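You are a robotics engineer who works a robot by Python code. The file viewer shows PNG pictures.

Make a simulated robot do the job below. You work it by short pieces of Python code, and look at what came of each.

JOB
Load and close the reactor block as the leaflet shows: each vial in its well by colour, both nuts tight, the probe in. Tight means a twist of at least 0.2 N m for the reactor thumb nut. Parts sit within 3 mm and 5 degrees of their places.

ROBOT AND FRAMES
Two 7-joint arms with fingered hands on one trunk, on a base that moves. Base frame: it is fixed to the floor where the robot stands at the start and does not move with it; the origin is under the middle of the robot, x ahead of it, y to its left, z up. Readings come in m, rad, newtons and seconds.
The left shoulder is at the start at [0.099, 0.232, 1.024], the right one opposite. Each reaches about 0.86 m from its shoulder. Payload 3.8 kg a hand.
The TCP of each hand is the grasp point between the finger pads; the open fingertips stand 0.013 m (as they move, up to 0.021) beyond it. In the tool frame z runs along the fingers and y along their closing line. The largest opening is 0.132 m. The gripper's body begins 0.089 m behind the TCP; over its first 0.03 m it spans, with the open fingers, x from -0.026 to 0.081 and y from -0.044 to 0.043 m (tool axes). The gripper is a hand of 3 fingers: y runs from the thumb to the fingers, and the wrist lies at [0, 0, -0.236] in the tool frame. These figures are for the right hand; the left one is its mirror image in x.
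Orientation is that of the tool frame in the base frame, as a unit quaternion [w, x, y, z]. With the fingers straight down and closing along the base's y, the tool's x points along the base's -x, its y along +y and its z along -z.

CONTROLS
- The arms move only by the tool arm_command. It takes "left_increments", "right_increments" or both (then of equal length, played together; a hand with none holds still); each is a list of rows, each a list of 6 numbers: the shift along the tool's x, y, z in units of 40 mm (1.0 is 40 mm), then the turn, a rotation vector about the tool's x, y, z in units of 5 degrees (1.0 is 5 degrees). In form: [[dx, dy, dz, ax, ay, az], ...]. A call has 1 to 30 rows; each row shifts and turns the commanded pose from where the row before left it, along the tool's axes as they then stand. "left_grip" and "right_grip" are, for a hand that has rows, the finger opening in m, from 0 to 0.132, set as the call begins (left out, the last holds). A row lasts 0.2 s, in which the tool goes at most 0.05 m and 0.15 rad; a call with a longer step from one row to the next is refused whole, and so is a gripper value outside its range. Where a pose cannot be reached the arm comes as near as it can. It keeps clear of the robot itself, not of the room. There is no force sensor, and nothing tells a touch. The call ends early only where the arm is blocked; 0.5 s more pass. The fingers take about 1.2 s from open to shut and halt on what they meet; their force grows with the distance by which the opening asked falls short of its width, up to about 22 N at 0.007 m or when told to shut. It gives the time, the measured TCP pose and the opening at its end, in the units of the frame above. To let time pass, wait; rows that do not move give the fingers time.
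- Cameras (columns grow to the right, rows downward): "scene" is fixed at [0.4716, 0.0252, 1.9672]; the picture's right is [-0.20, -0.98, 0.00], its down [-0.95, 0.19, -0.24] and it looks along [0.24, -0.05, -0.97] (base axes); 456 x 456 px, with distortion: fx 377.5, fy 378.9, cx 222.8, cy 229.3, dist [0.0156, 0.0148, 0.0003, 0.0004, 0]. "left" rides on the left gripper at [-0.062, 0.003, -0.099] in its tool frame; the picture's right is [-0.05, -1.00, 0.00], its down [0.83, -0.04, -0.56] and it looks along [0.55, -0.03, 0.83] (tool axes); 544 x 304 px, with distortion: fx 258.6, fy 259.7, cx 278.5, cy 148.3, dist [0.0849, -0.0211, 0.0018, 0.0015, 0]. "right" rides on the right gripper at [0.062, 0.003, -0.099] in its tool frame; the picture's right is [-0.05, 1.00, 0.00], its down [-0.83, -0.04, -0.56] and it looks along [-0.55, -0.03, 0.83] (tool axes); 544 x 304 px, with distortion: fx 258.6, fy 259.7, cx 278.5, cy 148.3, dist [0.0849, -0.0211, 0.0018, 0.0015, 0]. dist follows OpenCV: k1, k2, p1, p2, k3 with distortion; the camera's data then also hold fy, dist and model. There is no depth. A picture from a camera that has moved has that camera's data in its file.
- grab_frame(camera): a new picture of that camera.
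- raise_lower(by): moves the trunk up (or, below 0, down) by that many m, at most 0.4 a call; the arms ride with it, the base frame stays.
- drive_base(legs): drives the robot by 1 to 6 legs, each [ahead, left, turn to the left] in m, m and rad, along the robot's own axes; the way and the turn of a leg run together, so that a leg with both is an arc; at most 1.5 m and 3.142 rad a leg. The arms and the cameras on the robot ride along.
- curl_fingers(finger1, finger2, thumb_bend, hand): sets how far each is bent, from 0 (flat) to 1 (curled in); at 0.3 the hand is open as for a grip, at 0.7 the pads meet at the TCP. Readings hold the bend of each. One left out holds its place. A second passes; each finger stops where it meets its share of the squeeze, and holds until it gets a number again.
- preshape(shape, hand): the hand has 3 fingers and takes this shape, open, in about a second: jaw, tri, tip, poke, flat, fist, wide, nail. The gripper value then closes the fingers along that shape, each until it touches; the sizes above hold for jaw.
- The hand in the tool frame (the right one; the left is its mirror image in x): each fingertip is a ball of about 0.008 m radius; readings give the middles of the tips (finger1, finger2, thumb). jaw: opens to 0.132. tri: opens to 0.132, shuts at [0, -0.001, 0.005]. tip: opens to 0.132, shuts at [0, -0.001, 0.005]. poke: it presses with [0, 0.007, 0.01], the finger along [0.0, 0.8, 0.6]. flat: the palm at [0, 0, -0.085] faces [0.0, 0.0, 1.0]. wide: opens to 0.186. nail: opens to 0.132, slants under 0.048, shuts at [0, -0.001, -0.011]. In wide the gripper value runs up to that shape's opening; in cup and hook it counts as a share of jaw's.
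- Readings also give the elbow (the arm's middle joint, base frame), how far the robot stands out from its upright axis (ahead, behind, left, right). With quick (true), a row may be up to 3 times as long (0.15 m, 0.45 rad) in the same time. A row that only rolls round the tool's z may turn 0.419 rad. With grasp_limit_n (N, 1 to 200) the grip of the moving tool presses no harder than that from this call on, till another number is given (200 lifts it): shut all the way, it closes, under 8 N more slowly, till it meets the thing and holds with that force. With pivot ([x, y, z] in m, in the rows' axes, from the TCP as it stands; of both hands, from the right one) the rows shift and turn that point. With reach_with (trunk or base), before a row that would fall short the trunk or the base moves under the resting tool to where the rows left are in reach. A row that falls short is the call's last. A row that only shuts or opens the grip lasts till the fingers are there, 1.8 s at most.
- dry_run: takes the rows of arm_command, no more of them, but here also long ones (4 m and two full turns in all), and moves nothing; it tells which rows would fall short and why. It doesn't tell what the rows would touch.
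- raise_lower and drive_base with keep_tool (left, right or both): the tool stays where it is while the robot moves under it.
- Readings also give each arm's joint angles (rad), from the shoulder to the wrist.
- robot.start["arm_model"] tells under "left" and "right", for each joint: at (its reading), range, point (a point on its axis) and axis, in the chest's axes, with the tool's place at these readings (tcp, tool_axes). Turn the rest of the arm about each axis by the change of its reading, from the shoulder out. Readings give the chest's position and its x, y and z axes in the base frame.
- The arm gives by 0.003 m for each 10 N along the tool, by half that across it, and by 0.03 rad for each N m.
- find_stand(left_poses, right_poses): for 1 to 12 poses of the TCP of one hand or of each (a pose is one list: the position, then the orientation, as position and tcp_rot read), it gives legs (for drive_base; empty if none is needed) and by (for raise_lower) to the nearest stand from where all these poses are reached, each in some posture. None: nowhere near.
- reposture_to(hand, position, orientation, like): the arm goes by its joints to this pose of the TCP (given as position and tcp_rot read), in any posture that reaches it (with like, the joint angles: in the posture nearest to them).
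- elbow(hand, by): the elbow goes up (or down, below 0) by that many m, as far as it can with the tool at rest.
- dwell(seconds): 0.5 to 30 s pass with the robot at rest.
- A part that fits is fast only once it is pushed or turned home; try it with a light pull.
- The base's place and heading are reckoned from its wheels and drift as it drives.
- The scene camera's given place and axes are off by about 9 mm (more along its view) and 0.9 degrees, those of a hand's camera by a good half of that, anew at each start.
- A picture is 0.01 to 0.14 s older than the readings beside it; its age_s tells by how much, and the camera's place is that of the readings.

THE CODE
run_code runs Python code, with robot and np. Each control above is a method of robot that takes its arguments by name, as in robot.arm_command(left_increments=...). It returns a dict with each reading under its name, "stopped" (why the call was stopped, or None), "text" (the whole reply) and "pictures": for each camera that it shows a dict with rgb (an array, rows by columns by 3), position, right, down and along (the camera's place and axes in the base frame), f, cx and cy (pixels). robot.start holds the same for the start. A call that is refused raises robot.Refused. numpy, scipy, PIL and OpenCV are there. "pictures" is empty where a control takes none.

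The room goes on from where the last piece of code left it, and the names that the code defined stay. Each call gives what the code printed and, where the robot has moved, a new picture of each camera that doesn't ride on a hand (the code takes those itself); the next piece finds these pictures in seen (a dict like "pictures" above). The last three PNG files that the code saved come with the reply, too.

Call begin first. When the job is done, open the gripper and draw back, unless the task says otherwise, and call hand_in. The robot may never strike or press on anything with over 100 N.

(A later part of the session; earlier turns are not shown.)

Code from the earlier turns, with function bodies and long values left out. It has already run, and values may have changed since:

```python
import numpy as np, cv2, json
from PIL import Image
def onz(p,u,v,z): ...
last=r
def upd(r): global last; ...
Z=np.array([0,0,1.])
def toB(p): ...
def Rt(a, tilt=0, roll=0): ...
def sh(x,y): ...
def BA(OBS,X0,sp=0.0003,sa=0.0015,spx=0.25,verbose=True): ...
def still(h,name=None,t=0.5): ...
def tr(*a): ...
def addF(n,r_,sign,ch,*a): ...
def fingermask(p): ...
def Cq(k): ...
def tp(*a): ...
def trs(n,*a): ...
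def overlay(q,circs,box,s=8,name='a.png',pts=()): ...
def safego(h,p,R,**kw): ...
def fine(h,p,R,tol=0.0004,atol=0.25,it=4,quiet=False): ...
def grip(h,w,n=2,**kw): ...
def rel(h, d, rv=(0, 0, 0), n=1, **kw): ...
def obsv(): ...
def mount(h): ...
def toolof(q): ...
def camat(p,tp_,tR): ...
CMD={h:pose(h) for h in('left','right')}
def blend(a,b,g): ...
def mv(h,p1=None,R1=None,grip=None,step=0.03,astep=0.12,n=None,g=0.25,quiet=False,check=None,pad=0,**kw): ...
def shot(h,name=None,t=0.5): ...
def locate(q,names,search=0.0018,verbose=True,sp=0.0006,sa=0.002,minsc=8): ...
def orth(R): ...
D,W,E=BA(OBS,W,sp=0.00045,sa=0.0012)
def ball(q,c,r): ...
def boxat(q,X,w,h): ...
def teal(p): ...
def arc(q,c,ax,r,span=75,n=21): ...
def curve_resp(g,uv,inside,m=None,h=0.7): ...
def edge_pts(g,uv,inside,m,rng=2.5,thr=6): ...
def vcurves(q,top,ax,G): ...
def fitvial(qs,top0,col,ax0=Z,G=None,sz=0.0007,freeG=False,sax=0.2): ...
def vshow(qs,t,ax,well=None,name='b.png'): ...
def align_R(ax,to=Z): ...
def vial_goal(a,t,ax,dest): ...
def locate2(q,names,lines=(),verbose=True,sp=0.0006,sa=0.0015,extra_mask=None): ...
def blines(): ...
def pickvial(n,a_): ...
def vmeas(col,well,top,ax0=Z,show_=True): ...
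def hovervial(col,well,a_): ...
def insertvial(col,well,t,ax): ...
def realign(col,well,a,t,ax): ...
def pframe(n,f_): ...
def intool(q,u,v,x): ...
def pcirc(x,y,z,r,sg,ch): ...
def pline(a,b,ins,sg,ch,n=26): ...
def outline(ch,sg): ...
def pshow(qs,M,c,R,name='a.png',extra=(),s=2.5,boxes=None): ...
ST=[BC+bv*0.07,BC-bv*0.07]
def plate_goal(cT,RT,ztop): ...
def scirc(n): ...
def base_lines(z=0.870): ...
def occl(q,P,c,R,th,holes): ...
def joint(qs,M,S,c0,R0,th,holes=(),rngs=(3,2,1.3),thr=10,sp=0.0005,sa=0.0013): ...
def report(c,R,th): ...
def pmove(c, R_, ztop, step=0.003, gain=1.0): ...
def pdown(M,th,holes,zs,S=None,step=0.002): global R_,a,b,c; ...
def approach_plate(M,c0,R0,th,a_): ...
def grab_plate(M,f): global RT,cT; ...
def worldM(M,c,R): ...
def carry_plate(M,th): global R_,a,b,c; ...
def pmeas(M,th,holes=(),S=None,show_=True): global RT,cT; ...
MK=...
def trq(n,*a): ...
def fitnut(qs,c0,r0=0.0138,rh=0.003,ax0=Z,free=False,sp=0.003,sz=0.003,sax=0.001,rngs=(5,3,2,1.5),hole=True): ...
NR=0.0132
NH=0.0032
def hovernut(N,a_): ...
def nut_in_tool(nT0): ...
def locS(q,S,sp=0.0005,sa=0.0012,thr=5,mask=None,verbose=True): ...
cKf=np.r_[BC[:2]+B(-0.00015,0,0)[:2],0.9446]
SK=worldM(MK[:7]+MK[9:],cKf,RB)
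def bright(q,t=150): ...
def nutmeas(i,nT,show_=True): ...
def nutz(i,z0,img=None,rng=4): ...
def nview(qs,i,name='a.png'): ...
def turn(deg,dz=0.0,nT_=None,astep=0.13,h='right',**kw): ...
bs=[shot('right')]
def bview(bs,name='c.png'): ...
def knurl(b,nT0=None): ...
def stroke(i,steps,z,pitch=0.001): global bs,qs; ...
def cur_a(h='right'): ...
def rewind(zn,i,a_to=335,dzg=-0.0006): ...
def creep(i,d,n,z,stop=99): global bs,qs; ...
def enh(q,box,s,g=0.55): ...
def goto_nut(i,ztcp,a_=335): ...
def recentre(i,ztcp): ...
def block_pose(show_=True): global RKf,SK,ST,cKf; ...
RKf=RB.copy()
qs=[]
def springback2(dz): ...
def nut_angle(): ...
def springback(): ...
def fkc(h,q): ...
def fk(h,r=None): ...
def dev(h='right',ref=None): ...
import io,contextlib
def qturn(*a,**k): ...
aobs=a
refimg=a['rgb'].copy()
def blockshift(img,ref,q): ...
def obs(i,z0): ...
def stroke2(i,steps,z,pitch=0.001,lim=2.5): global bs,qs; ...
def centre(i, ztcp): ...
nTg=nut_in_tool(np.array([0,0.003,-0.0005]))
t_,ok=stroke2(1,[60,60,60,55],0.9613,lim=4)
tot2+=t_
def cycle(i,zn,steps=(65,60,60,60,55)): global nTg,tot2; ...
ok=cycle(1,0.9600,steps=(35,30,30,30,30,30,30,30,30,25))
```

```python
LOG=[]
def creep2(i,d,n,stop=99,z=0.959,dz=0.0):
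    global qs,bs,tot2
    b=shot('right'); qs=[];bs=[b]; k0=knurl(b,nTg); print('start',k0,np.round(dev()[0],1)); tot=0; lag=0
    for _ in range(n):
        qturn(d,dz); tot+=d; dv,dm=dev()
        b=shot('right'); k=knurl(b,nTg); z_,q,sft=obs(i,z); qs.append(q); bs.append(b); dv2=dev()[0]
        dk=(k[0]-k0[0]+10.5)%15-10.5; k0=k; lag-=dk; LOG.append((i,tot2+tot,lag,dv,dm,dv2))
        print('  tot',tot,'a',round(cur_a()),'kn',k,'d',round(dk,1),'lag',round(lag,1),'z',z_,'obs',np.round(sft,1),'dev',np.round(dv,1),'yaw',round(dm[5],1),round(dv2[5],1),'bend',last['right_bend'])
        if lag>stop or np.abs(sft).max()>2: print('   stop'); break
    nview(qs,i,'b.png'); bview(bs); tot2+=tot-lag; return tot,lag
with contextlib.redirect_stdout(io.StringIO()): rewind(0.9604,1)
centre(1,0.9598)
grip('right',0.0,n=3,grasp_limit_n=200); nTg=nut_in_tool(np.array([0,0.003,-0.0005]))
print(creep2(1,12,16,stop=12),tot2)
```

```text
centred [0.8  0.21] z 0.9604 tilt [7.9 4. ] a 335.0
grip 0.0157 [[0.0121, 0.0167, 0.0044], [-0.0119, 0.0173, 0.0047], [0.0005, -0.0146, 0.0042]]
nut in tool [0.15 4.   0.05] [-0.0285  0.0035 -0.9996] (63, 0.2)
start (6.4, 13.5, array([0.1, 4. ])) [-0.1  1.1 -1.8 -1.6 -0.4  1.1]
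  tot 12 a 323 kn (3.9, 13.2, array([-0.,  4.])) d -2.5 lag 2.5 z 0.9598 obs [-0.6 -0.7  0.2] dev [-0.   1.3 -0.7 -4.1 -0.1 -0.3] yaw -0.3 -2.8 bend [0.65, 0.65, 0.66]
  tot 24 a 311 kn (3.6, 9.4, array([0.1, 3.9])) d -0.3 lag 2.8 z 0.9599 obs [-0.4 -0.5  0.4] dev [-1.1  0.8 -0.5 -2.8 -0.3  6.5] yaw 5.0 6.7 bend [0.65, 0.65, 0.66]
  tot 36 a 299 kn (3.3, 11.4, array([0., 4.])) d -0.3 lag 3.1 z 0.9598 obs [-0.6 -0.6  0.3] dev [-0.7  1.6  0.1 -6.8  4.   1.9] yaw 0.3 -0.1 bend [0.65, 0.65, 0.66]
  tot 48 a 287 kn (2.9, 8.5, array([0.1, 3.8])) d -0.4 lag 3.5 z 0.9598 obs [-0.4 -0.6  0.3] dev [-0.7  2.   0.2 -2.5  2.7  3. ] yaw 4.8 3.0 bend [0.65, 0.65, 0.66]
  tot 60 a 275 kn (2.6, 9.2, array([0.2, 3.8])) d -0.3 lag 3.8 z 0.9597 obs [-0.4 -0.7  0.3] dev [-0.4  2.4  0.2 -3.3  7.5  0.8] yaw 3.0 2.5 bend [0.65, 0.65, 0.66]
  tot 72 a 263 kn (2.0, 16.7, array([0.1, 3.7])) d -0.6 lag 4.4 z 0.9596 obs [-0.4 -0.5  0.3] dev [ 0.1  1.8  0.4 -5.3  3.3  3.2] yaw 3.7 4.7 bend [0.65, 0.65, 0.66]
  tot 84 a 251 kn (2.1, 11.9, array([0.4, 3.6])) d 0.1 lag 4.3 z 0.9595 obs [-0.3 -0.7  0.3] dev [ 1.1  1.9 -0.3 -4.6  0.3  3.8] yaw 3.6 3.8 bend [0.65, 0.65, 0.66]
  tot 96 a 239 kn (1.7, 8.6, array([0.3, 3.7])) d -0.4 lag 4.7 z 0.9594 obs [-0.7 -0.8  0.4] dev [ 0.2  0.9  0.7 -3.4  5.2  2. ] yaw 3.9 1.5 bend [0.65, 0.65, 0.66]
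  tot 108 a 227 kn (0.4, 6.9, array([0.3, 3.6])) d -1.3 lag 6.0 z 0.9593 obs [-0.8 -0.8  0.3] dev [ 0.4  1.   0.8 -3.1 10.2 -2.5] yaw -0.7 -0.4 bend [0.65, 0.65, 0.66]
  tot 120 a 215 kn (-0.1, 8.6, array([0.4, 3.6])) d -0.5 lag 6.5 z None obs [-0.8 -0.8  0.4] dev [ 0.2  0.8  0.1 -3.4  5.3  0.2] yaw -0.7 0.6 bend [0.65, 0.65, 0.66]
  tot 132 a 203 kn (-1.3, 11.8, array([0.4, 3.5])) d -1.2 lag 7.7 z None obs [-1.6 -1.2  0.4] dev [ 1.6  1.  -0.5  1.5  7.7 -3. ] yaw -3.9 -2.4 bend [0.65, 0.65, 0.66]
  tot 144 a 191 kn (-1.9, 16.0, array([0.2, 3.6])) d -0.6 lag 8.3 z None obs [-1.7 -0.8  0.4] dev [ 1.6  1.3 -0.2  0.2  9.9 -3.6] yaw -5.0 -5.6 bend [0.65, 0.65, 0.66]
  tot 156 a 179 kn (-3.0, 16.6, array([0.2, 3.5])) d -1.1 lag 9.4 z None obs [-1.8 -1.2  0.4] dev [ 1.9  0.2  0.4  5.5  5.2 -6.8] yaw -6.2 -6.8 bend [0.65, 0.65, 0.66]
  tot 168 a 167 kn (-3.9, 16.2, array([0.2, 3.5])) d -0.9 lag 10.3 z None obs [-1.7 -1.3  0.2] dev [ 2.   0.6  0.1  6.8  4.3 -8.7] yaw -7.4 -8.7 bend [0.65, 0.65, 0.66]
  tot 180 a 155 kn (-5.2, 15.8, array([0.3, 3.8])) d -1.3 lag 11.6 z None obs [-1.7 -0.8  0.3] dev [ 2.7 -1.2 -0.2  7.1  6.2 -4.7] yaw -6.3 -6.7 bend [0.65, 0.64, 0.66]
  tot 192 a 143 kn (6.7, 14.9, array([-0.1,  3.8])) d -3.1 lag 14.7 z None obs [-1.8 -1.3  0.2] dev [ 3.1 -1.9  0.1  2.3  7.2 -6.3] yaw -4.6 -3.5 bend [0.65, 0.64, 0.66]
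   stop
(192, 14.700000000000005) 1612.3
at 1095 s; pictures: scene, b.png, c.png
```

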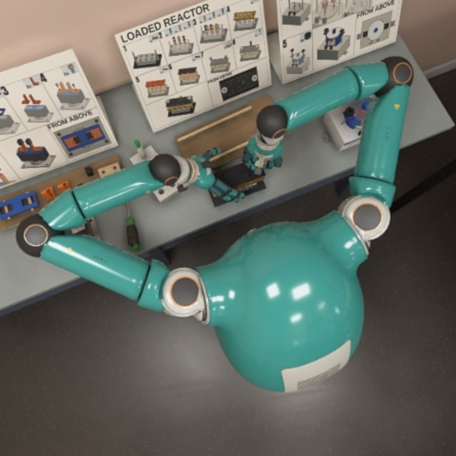

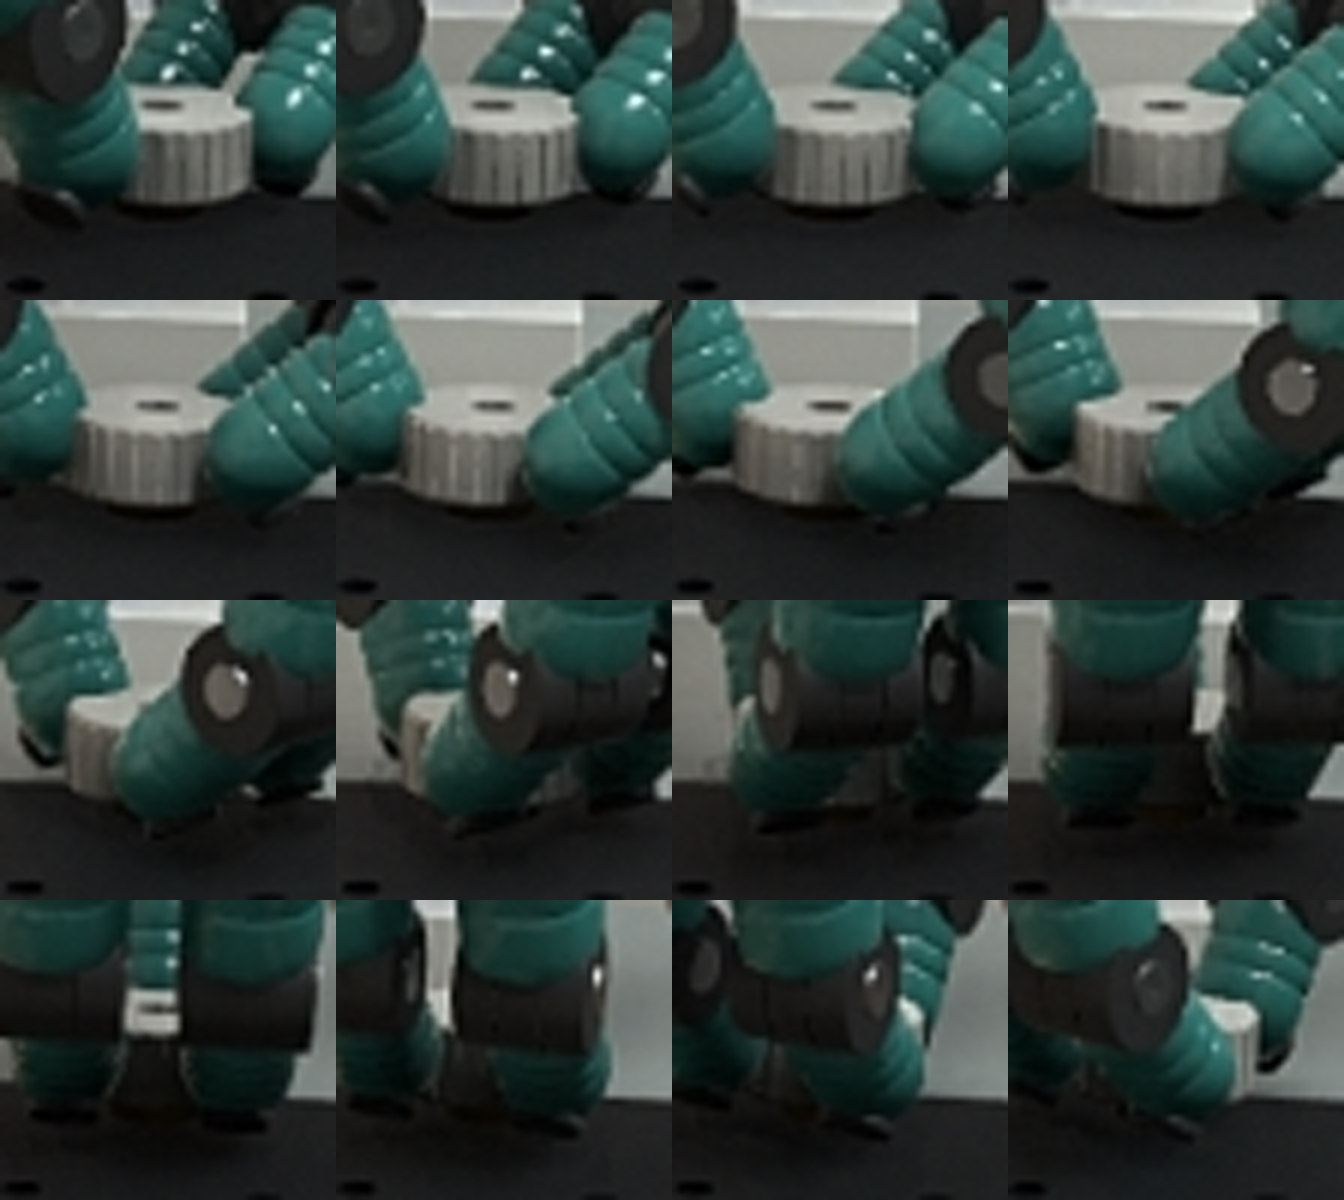

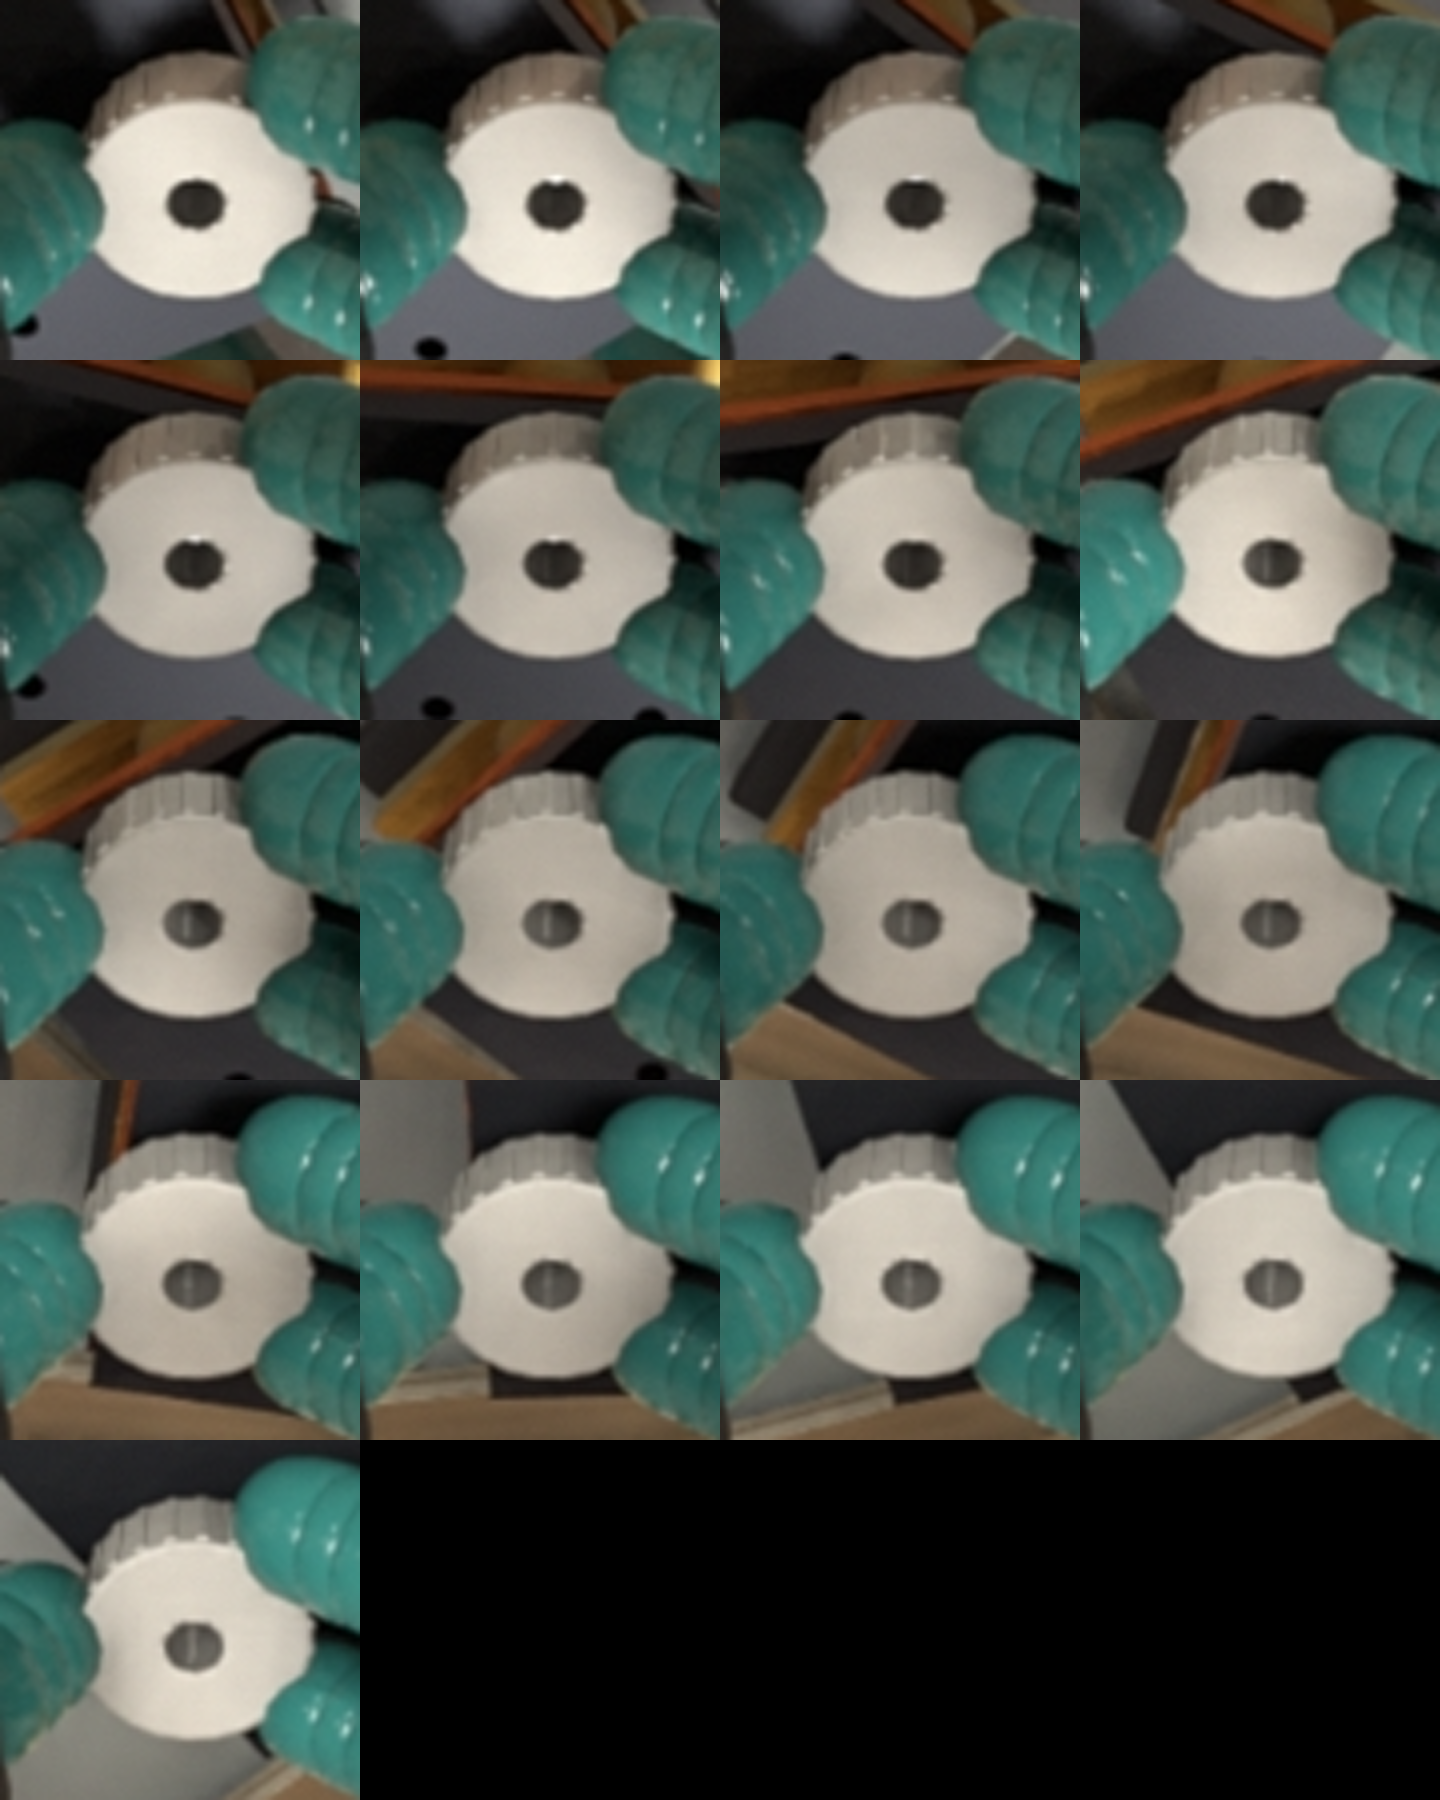

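```python
def release():
    ds=[]
    for k in range(3): upd(robot.dwell(seconds=0.5)); ds.append(dev())
    f0=np.mean([d[0] for d in ds],0); m0=np.mean([d[1] for d in ds],0)
    b0,b1=springback(); ds=[]
    for k in range(3): upd(robot.dwell(seconds=0.5)); ds.append(dev())
    f1=np.mean([d[0] for d in ds],0); m1=np.mean([d[1] for d in ds],0)
    print('fk before',np.round(f0,1),'after',np.round(f1,1),'diff',np.round(f1-f0,1),'meas diff',np.round(m1-m0,1))
release()
print(obs(1,0.959)[::2])
```

```text
grip 0.0359 [[0.0121, 0.0253, 0.0057], [-0.0118, 0.0264, 0.0054], [-0.0003, -0.0276, 0.0041]]
spring-back camera deg [-0.38 -0.13  0.24] Nm 0.14 shift(tool) [-0.7  1.3 -0.1] joints [ 0.002 -0.002  0.    -0.003  0.     0.     0.007]
fk before [ 2.5 -1.9 -0.   1.7  7.1 -3.5] after [ 2.5 -0.5 -0.7  0.4  6.5  3.8] diff [ 0.   1.4 -0.7 -1.3 -0.6  7.3] meas diff [ 0.8  1.5  0.2 -0.9 -3.9 10.6]
(0.9599, array([-1.6248, -0.8548,  0.2055]))
at 1101 s; pictures: scene
```

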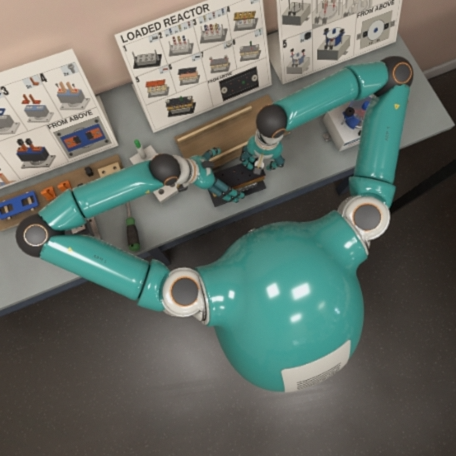

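```python
p,R=CMD['right']; mv('right',p+Z*0.03,R,step=0.01)
qturn(cur_a()-270,astep=0.145)
a=shot('left')
def subpix(img,ref,x,y,w=12,s=8):
    t=ref[y-w:y+w,x-w:x+w].astype(np.float32).mean(2); s_=img[y-w-s:y+w+s,x-w-s:x+w+s].astype(np.float32).mean(2)
    m=cv2.matchTemplate(s_,t,cv2.TM_CCOEFF_NORMED); j,i=np.unravel_index(m.argmax(),m.shape); i=min(max(i,1),2*s-1); j=min(max(j,1),2*s-1)
    f=lambda a,b,c:0.5*(a-c)/(a-2*b+c)
    return np.round([i-s+f(*m[j,i-1:i+2]),j-s+f(*m[j-1:j+2,i])],2),round(float(m.max()),2)
for nm,(x,y) in dict(peg=(365,114),peg2=(410,116),rail=(400,60),pump=(293,200),cab=(220,150),nut=(299,44),hole1=(258,61),hole2=(309,98),corner=(247,133)).items(): print(nm,subpix(a['rgb'],refimg,x,y))
b=shot('right'); b2=locS(b,SK,sp=0.002)
Image.fromarray(np.vstack([cv2.resize(x,None,fx=2,fy=2,interpolation=cv2.INTER_CUBIC) for x in(a['rgb'],b['rgb'])])).save('a.png')
```

```text
right at [ 0.8203 -0.3462  0.9908] err [0.2 0.8 0.4] deg [ 0.19  0.27 -0.34] w 0.0353
peg (array([ 0.11, -0.11]), 0.95)
peg2 (array([ 0.18, -0.13]), 0.94)
rail (array([-2.92,  4.09]), 0.98)
pump (array([ 0.07, -0.09]), 0.98)
cab (array([-0.06,  0.33]), 0.99)
nut (array([ 2.01, -1.93]), 0.99)
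hole1 (array([ 1.43, -2.48]), 0.98)
hole2 (array([-0.02, -1.45]), 0.9)
corner (array([-0.73, -1.39]), 0.97)
locS right 275 med 0.09 [ -2.   -1.2   0.2  -0.2   1.8 -10.6   0.1  -0.1]
at 1106 s; pictures: scene, a.png
```

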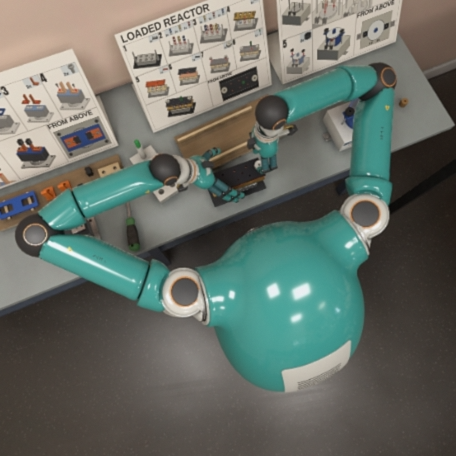

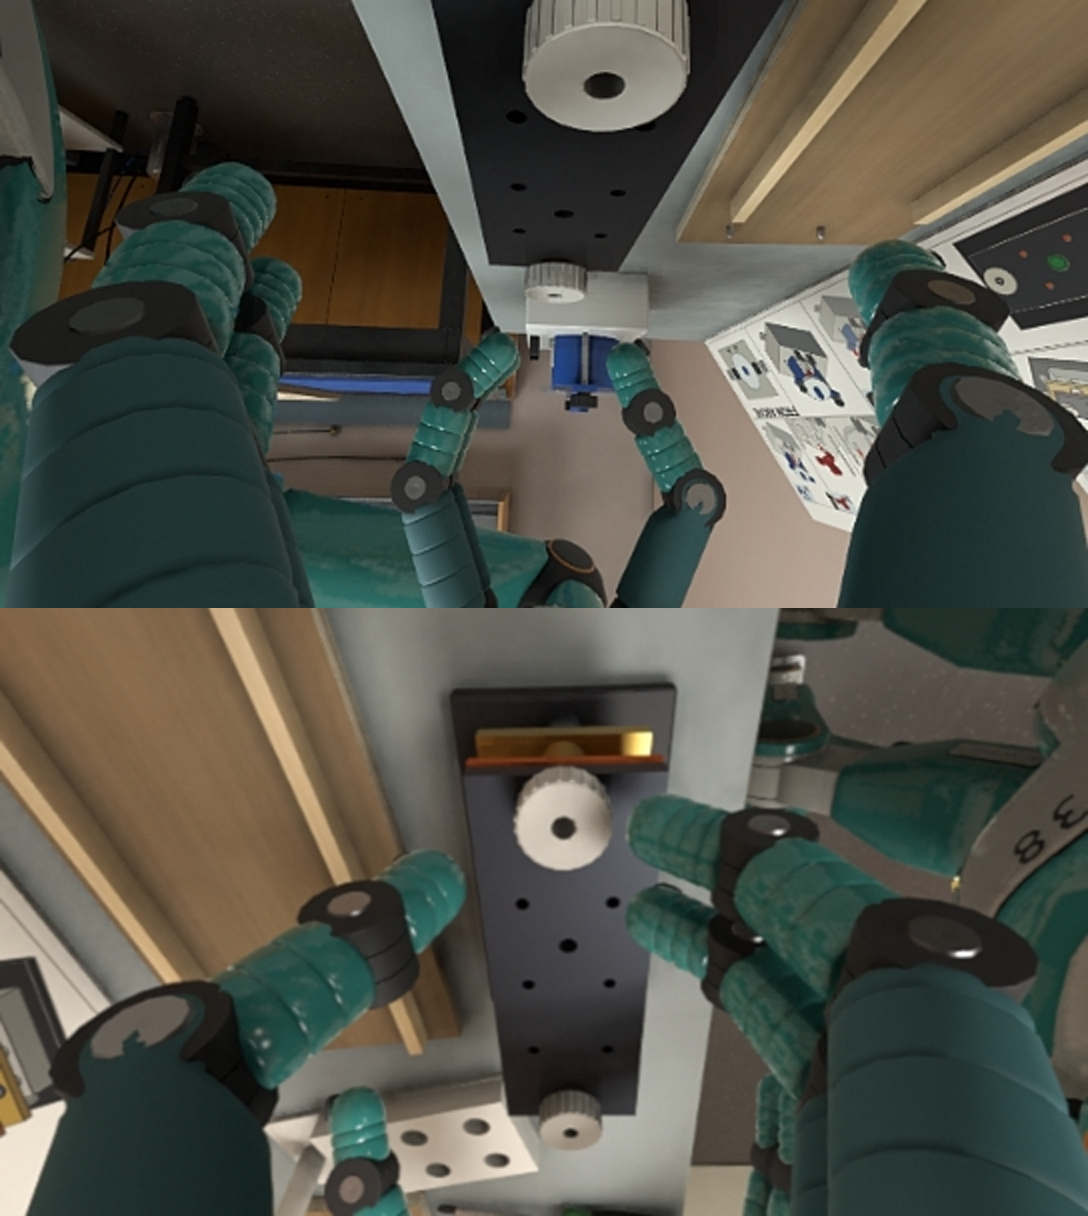

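```python
block_pose(True)
print(toB(ST[0]),toB(ST[1]))
```

```text
joint2 [(0, 0, 59), (0, 1, 217), (1, 0, 47), (1, 1, 224)] med 0.1 [-0.1  0.1 -0.  -0.  -0.  -0.  -0.9 -0.4  0.8  0.2 -0.3  0.1  0.1 -0.3  0.1 -0.1]
lid shift mm [-0.82  1.83] z 0.9443 yaw -1.69
[ 0.8245 -0.2036  0.9503] [ 0.8199 -0.3436  0.9503]
at 1107 s; pictures: scene, a.png
```

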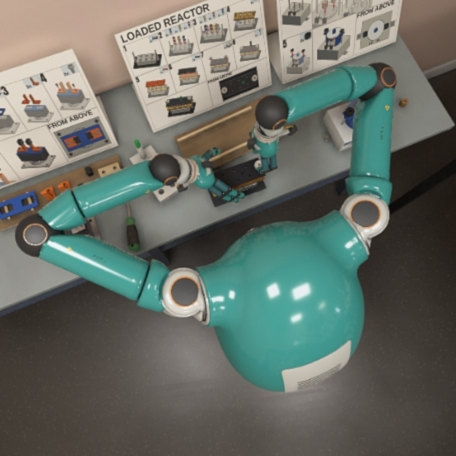

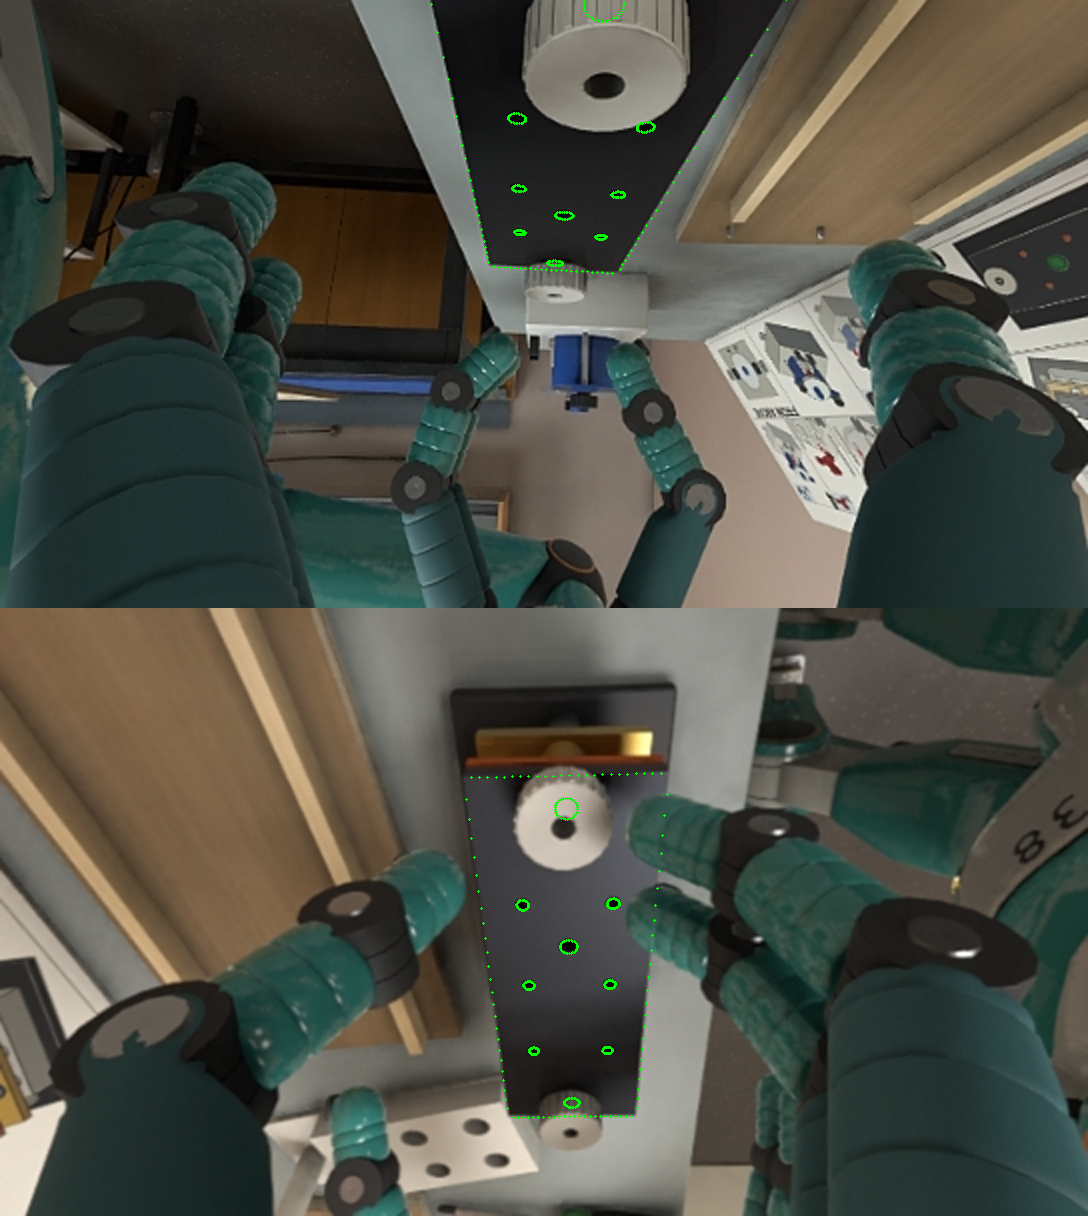

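```python
aobs=locS(dict(aobs,rgb=shot('left')['rgb']),SK)
def onnut(i,a_,ztcp=0.9598,xo=0.0003,yo=0.0031,ztop=0.9588):
    R=Rt(a_); nn=np.array([xo,yo,0]); tgt=np.r_[(ST[i]-R@nn)[:2],ztcp]
    mv('right',tgt+Z*0.012,R,grip=0.036,step=0.01,quiet=True)
    for it in range(3):
        b=shot('right')
        try: b=locS(b,SK,verbose=False)
        except Exception: pass
        tp_,tR=toolof(b); o=fitnut([b],np.r_[ST[i][:2],ztop],NR,NH,sz=0.0002); tgt=np.r_[(o[0]-R@nn)[:2],ztcp]
        nt=tR.T@(o[0]-tp_); print(' nut-stud',np.round(toB(o[0]-ST[i])[:2]*1e3,2),'in tool',np.round(nt*1e3,2),o[4],'z',round(tp_[2],4))
        CMD['right']=(tp_,tR)
        if it and np.abs(tgt-tp_).max()<0.0006 or it==2: break
        if it: mv('right',tp_+Z*0.003,R,g=0,quiet=True)
        mv('right',tgt,R,step=0.004,g=0,quiet=True)
    return nt
nT=np.array([0,0.0031,-0.001])
p,R=CMD['right']; qturn(cur_a()-320,astep=0.145)
onnut(1,320)
nut_angle()
grip('right',0.0,n=3,grasp_limit_n=200); nTg=nut_in_tool(np.array([0,0.003,0.0005])); nT=np.r_[nTg[:2],0]
d0=dev()[0]
p,R=CMD['right']; mv('right',p-Z*0.006,R,step=0.002,g=0)
print('preload dev',np.round(dev()[0]-d0,1)); nTg=nut_in_tool(nTg)
print(creep2(1,8,12,stop=16),tot2)
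```

```text
locS left 274 med 0.12 [-0.1  0.2 -0.3 -1.4  0.1 -0.3  0.1 -0.3]
 nut-stud [-0.2  -0.22] in tool [ 1.75  3.67 11.71] (94, 0.16) z 0.9705
 nut-stud [ 0.28 -0.35] in tool [0.24 2.97 1.54] (94, 0.17) z 0.9603
nut phase (cw, mod 15) 12.9 (3.2, 13.0, array([1.2, 3. ]))
grip 0.0173 [[0.0122, 0.0173, 0.0053], [-0.0125, 0.0156, 0.0058], [-0.0005, -0.0172, 0.0033]]
nut in tool [0.7  2.91 0.8 ] [-0.0403  0.0188 -0.999 ] (62, 0.24)
right at [ 0.8201 -0.3417  0.9547] err [-1.8 -0.3  0.4] deg [-0.06  0.03  0.19] w 0.0157
preload dev [-1.4 -2.4  0.   2.5  0.7 -4.6]
nut in tool [-0.54  3.75  0.65] [ 0.0029  0.005  -1.    ] (53, 0.24)
start (0.6, 4.1, array([-0.4,  4.1])) [-1.8 -0.6 -0.9  4.2  1.7 -1.8]
  tot 8 a 312 kn (2.1, 4.2, array([0.1, 4.5])) d 1.5 lag -1.5 z None obs [-0.5  0.4  0.1] dev [-2.2 -1.1 -1.5 10.6 -0.7 -0.5] yaw 0.7 -4.9 bend [0.66, 0.71, 0.66]
  tot 16 a 304 kn (-1.4, 5.6, array([-1.1,  7.9])) d -3.5 lag 2.0 z 0.9593 obs [-3.2  1.4 -0.7] dev [-0.1 -0.1 -2.1  0.8  2.3 -2.5] yaw -4.0 3.1 bend [0.64, 0.78, 0.69]
   stop
(16, 2.0) 1626.3
at 1121 s; pictures: scene, b.png, c.png
```

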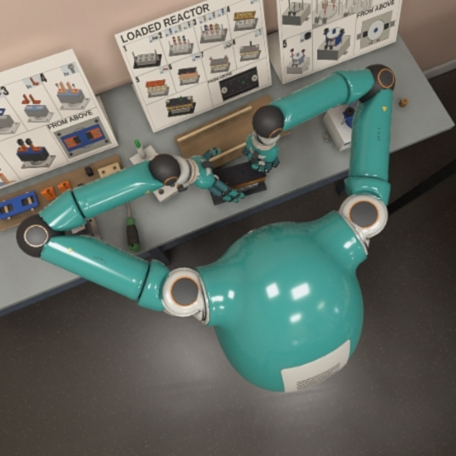

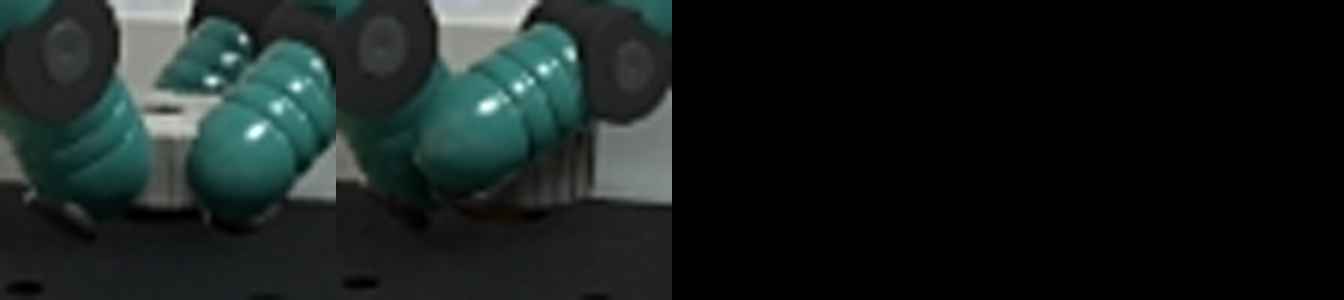

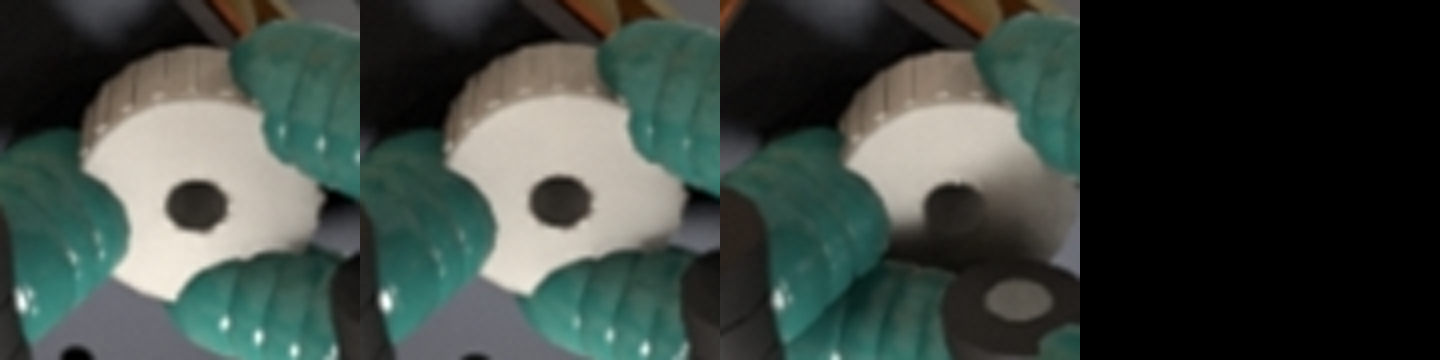

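```python
p,R=CMD['right']; mv('right',p+Z*0.006,R,step=0.002,g=0,grip=0.012)
grip('right',0.04,n=3)
nTg=np.array([0,0.003,0.0012])
try: nut_angle()
except Exception as e: print(e)
p,R=CMD['right']; mv('right',p+Z*0.03,R,step=0.01)
qturn(cur_a()-270,astep=0.145)
block_pose(True); block_pose(True)
```

```text
right at [ 0.8227 -0.3417  0.9592] err [ 0.1  0.2 -1.1] deg [-0.   -0.09 -0.24] w 0.0126
grip 0.0418 [[0.0117, 0.0316, 0.0062], [-0.0116, 0.0297, 0.0056], [-0.0009, -0.0285, 0.0034]]
nut phase (cw, mod 15) 1.3 (5.5, 2.0, array([-0.2,  3.2]))
right at [ 0.8223 -0.3432  0.9901] err [-0.3 -1.2 -0.2] deg [ 0.09 -0.15 -0.24] w 0.0394
joint2 [(0, 0, 20), (0, 1, 78), (1, 0, 19)] med 0.25 [ 0.1 -0.  -0.  -0.   0.  -0.   3.3 -0.1 -0.1 -0.1  0.2  0.   0.3 -0.1  0.3  0. ]
lid shift mm [-3.55  1.67] z 0.9485 yaw -5.04
joint2 [(0, 0, 10), (0, 1, 75), (1, 0, 23)] med 0.25 [ 0.1  0.  -0.1 -0.   0.   0.   4.  -3.1 -0.   0.3  0.5 -0.1  0.1 -0.1  0.1  0. ]
lid shift mm [-4.8  -0.69] z 0.9452 yaw -4.67
at 1129 s; pictures: scene, a.png
```

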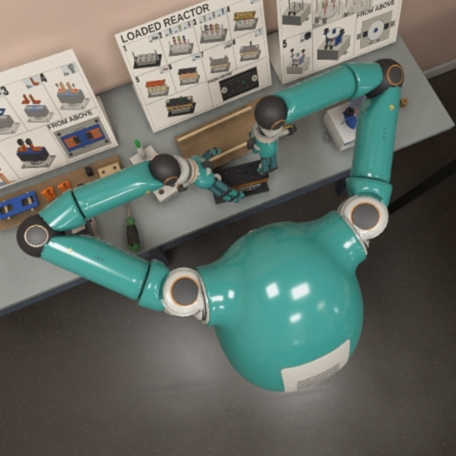

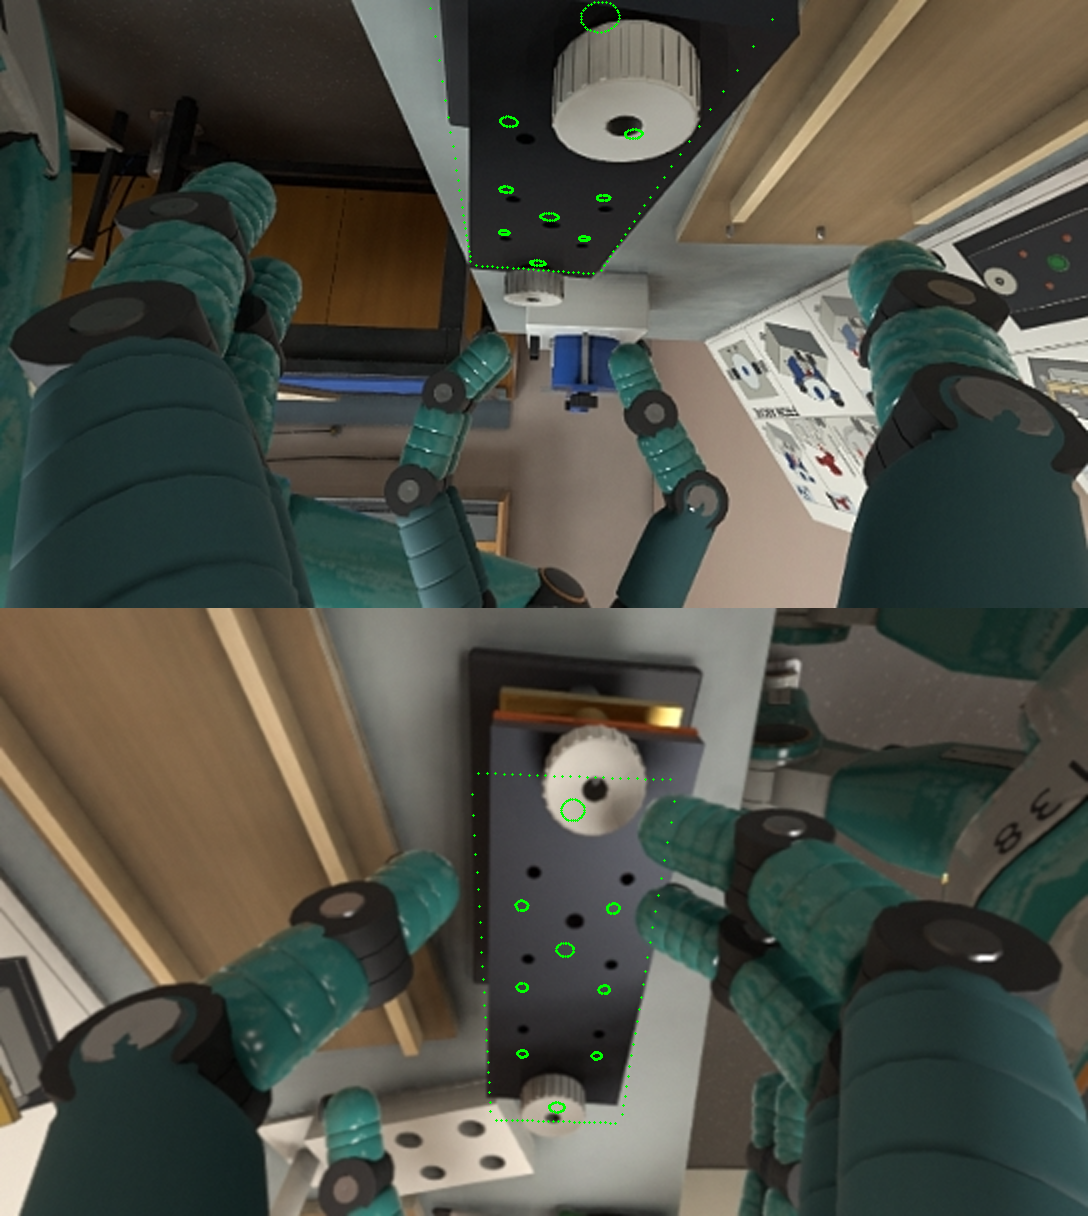

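```python
b=shot('right')
pts=[(267,132),(313.5,135.5),(287.5,156.5),(264,175.5),(305.5,178.5),(261.5,210.5),(299.5,213)]
W=np.array([onz(b,p_,0.9446) for p_ in pts]).reshape(-1,3); print(toB(W))
print([np.round(k[1],4) for k in MK[:9]])
```

```text
Traceback (most recent call last):
  File "code121", line 3, in <module>
    W=np.array([onz(b,p_,0.9446) for p_ in pts]).reshape(-1,3); print(toB(W))
                ~~~^^^^^^^^^^^^^
TypeError: onz() missing 1 required positional argument: 'z'
at 1130 s; pictures: scene
```

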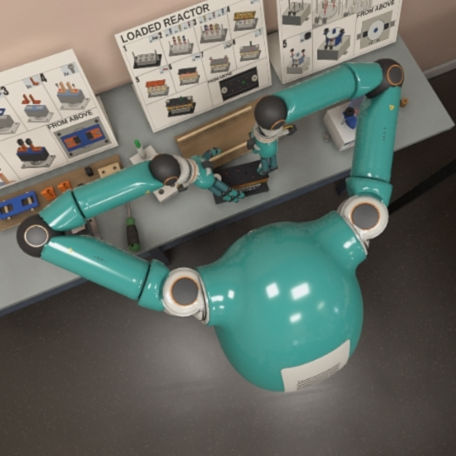

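```python
W=np.array([onz(b,x,y,0.9446) for x,y in pts]).reshape(-1,3); print(toB(W))
Mh=np.array([k[1] for k in MK[:7]]); print(Mh)
def setpose(c,R_):
    global cKf,RKf,SK,ST
    cKf=np.r_[c[:2],0.9446]; RKf=R_; SK=worldM(MK[:7]+MK[9:],cKf,RKf); ST=[np.r_[(cKf+RKf@[x,0,0])[:2],0.9503] for x in(-.07,.07)]
c=W[[0,1,3,4,5,6]].mean(0); e=W[:2].mean(0)-W[5:].mean(0); e[2]=0; e/=np.linalg.norm(e)
setpose(c,np.array([e,np.cross(Z,e),Z]).T)
block_pose(True); print(toB(ST[0]),toB(ST[1]))
```

```text
[[ 0.8291 -0.3218  0.9446]
 [ 0.7995 -0.3178  0.9446]
 [ 0.8166 -0.302   0.9446]
 [ 0.8339 -0.286   0.9446]
 [ 0.8043 -0.2819  0.9446]
 [ 0.8387 -0.2505  0.9446]
 [ 0.8088 -0.2463  0.9446]]
[[-0.036 -0.015  0.   ]
 [-0.036  0.015  0.   ]
 [ 0.    -0.015  0.   ]
 [ 0.     0.015  0.   ]
 [ 0.036 -0.015  0.   ]
 [ 0.036  0.015  0.   ]
 [ 0.018  0.     0.   ]]
joint2 [(0, 0, 70), (0, 1, 192), (1, 0, 46), (1, 1, 224)] med 0.08 [-0.1 -0.   0.   0.  -0.  -0.  -0.6  0.2  0.  -0.1 -0.3  0.   0.  -0.3  0.1 -0.1]
lid shift mm [-2.99 -8.67] z 0.9445 yaw -7.56
[ 0.8294 -0.2147  0.9503] [ 0.8106 -0.3535  0.9503]
at 1131 s; pictures: scene, a.png
```

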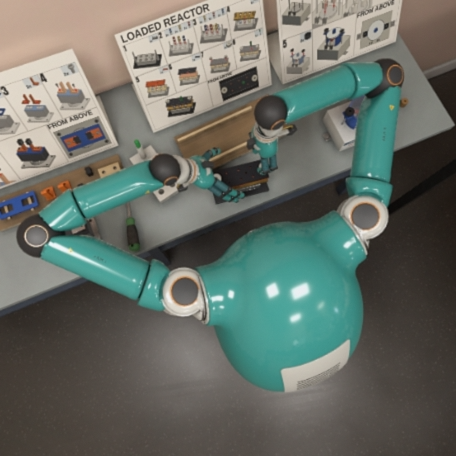

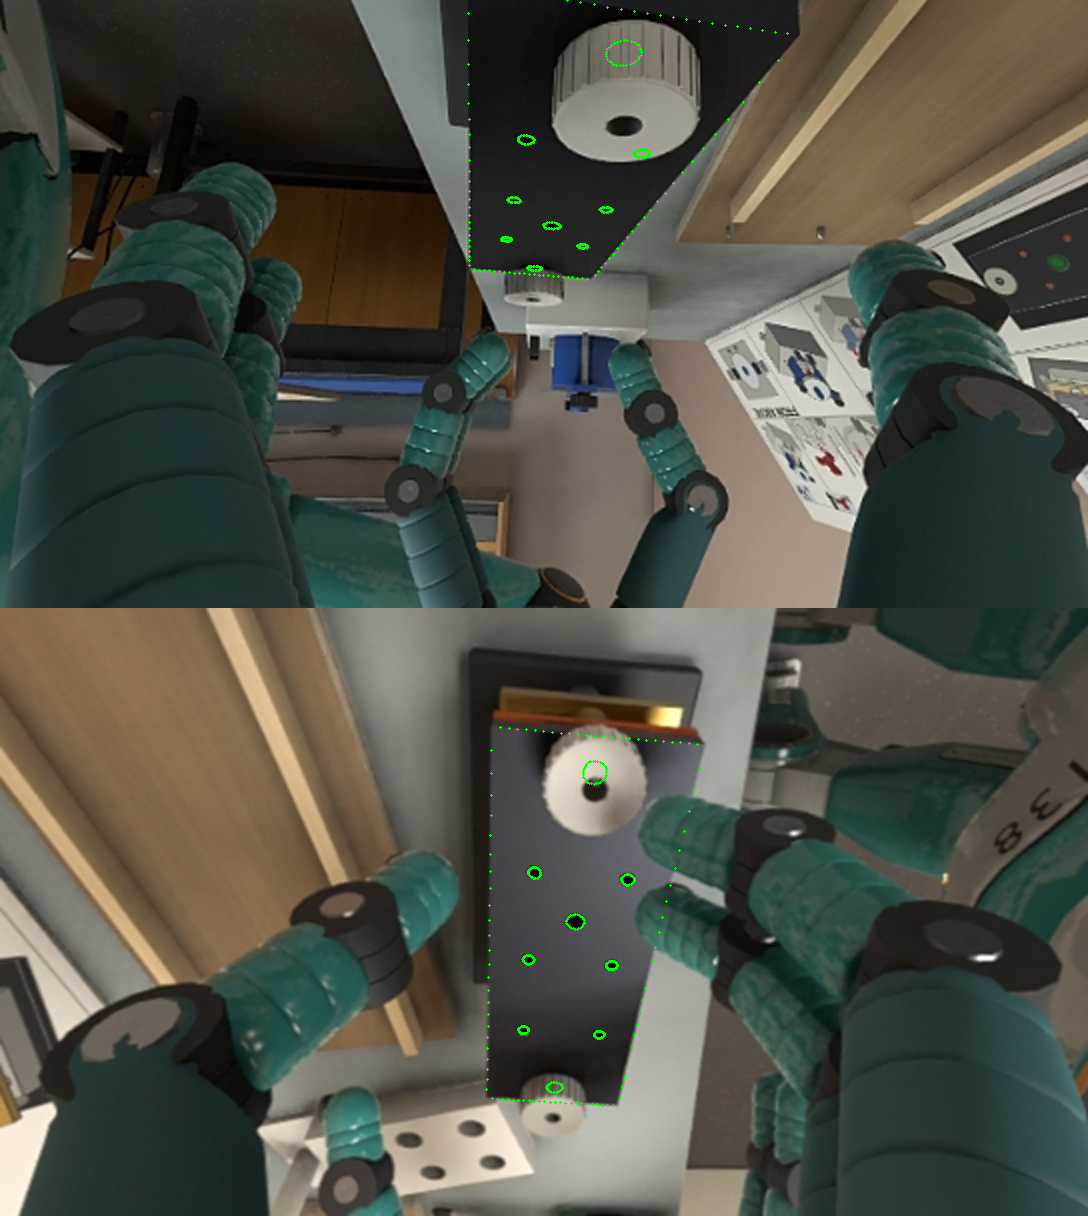

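```python
aobs=locS(dict(aobs,rgb=shot('left')['rgb']),SK)
def creep3(i,d,n,stop=99,useobs=True):
    global bs
    b=shot('right'); bs=[b]; k0=knurl(b,nTg); print('start',k0,np.round(dev()[0],1),last['right_bend']); tot=0; lag=0
    for _ in range(n):
        qturn(d,0); tot+=d; dv,dm=dev()
        b=shot('right'); k=knurl(b,nTg); bs.append(b); dv2=dev()[0]; be=last['right_bend']
        sft=obs(i,0.959)[2] if useobs else np.zeros(3)
        dk=(k[0]-k0[0]+d+2.5)%15-d-2.5; k0=k; lag-=dk
        print('  tot',tot,'a',round(cur_a()),'kn',k,'d',round(dk,1),'lag',round(lag,1),'obs',np.round(sft,1),'dev',np.round(dv,1),'yaw',round((dv[5]+dm[5]+dv2[5])/3,1),'bend',be)
        if lag>stop or np.abs(sft).max()>2.2 or abs(be[0]-be[1])>0.045 or k[2][1]>5: print('   stop'); break
    bview(bs); return tot,lag
nT=np.array([0,0.0031,-0.001])
qturn(cur_a()-315,astep=0.145)
p,R=CMD['right']; mv('right',np.r_[(ST[1]-R@nT)[:2],p[2]],R)
onnut(1,315,ztcp=0.9601)
nTg=np.array([0,0.003,0.0012]); nut_angle()
grip('right',0.0,n=3,grasp_limit_n=200); nTg=nut_in_tool(np.array([0,0.003,0.0008])); nT=np.r_[nTg[:2],0]
print(creep3(1,6,12,stop=20))
release(); nut_angle()
```

```text
locS left 262 med 0.12 [-0.1  0.1  0.1  0.1 -0.  -0.2  0.1 -0.3]
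right at [ 0.8123 -0.3524  0.9902] err [-0.5 -1.2 -0. ] deg [0.08 0.13 0.14] w 0.0401
 nut-stud [-0.28 -0.16] in tool [ 0.88  4.21 12.38] (93, 0.15) z 0.9711
 nut-stud [ 0.16 -0.43] in tool [-0.42  3.12  2.89] (94, 0.17) z 0.9616
 nut-stud [ 0.17 -0.48] in tool [0.28 2.84 1.2 ] (93, 0.17) z 0.9599
nut phase (cw, mod 15) 10.4 (-4.5, 11.3, array([0.3, 2.9]))
grip 0.0155 [[0.0119, 0.0157, 0.0052], [-0.0115, 0.0154, 0.005], [-0.0002, -0.0159, 0.004]]
nut in tool [0.01 2.8  1.01] [-0.0321  0.02   -0.9993] (62, 0.21)
start (-4.6, 9.6, array([0. , 2.8])) [-0.7  1.   0.  -0.9  1.7 -2.1] [0.65, 0.66, 0.65]
  tot 6 a 309 kn (5.0, 6.8, array([-0.1,  2.8])) d -5.4 lag 5.4 obs [ 0.1 -0.1 -0. ] dev [-0.4  0.9  0.2 -1.2  4.4 -5.1] yaw -5.6 bend [0.65, 0.66, 0.65]
  tot 12 a 303 kn (-0.8, 11.1, array([-0.2,  2.8])) d -5.8 lag 11.2 obs [ 0.2 -0.2 -0.1] dev [ 0.1  0.4 -0.7  6.9  1.3 -3.8] yaw -3.8 bend [0.66, 0.65, 0.65]
  tot 18 a 297 kn (-6.6, 9.1, array([-0.7,  3. ])) d -5.8 lag 17.0 obs [ 0.2 -0.1 -0.1] dev [  0.    0.4  -0.8   6.1  -0.3 -13.9] yaw -13.2 bend [0.66, 0.65, 0.65]
  tot 24 a 291 kn (1.8, 10.3, array([-2.6,  2.9])) d -6.6 lag 23.6 obs [ 0.2 -0.7 -0.2] dev [ 2.5  0.2 -0.5  4.6  2.  -9.1] yaw -8.1 bend [0.67, 0.64, 0.65]
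   stop
(24, 23.6)
grip 0.0355 [[0.0125, 0.0265, 0.0056], [-0.0116, 0.0264, 0.0057], [0.0001, -0.0279, 0.004]]
spring-back camera deg [-0.04 -0.08 -0.  ] Nm -0.0 shift(tool) [-2.3 -0.2 -0.4] joints [ 0.002 -0.004  0.     0.     0.     0.004  0.007]
fk before [ 2.8  0.7 -0.3  2.   3.3 -3.1] after [-0.2  0.8  0.1  3.9  0.4  0.2] diff [-3.   0.1  0.4  1.9 -2.9  3.3] meas diff [-3.6  0.9 -0.9  4.5 -0.2  1.8]
nut phase (cw, mod 15) 10.4 (1.6, 9.5, array([0.2, 2.9]))
at 1155 s; pictures: scene, b.png, c.png
```

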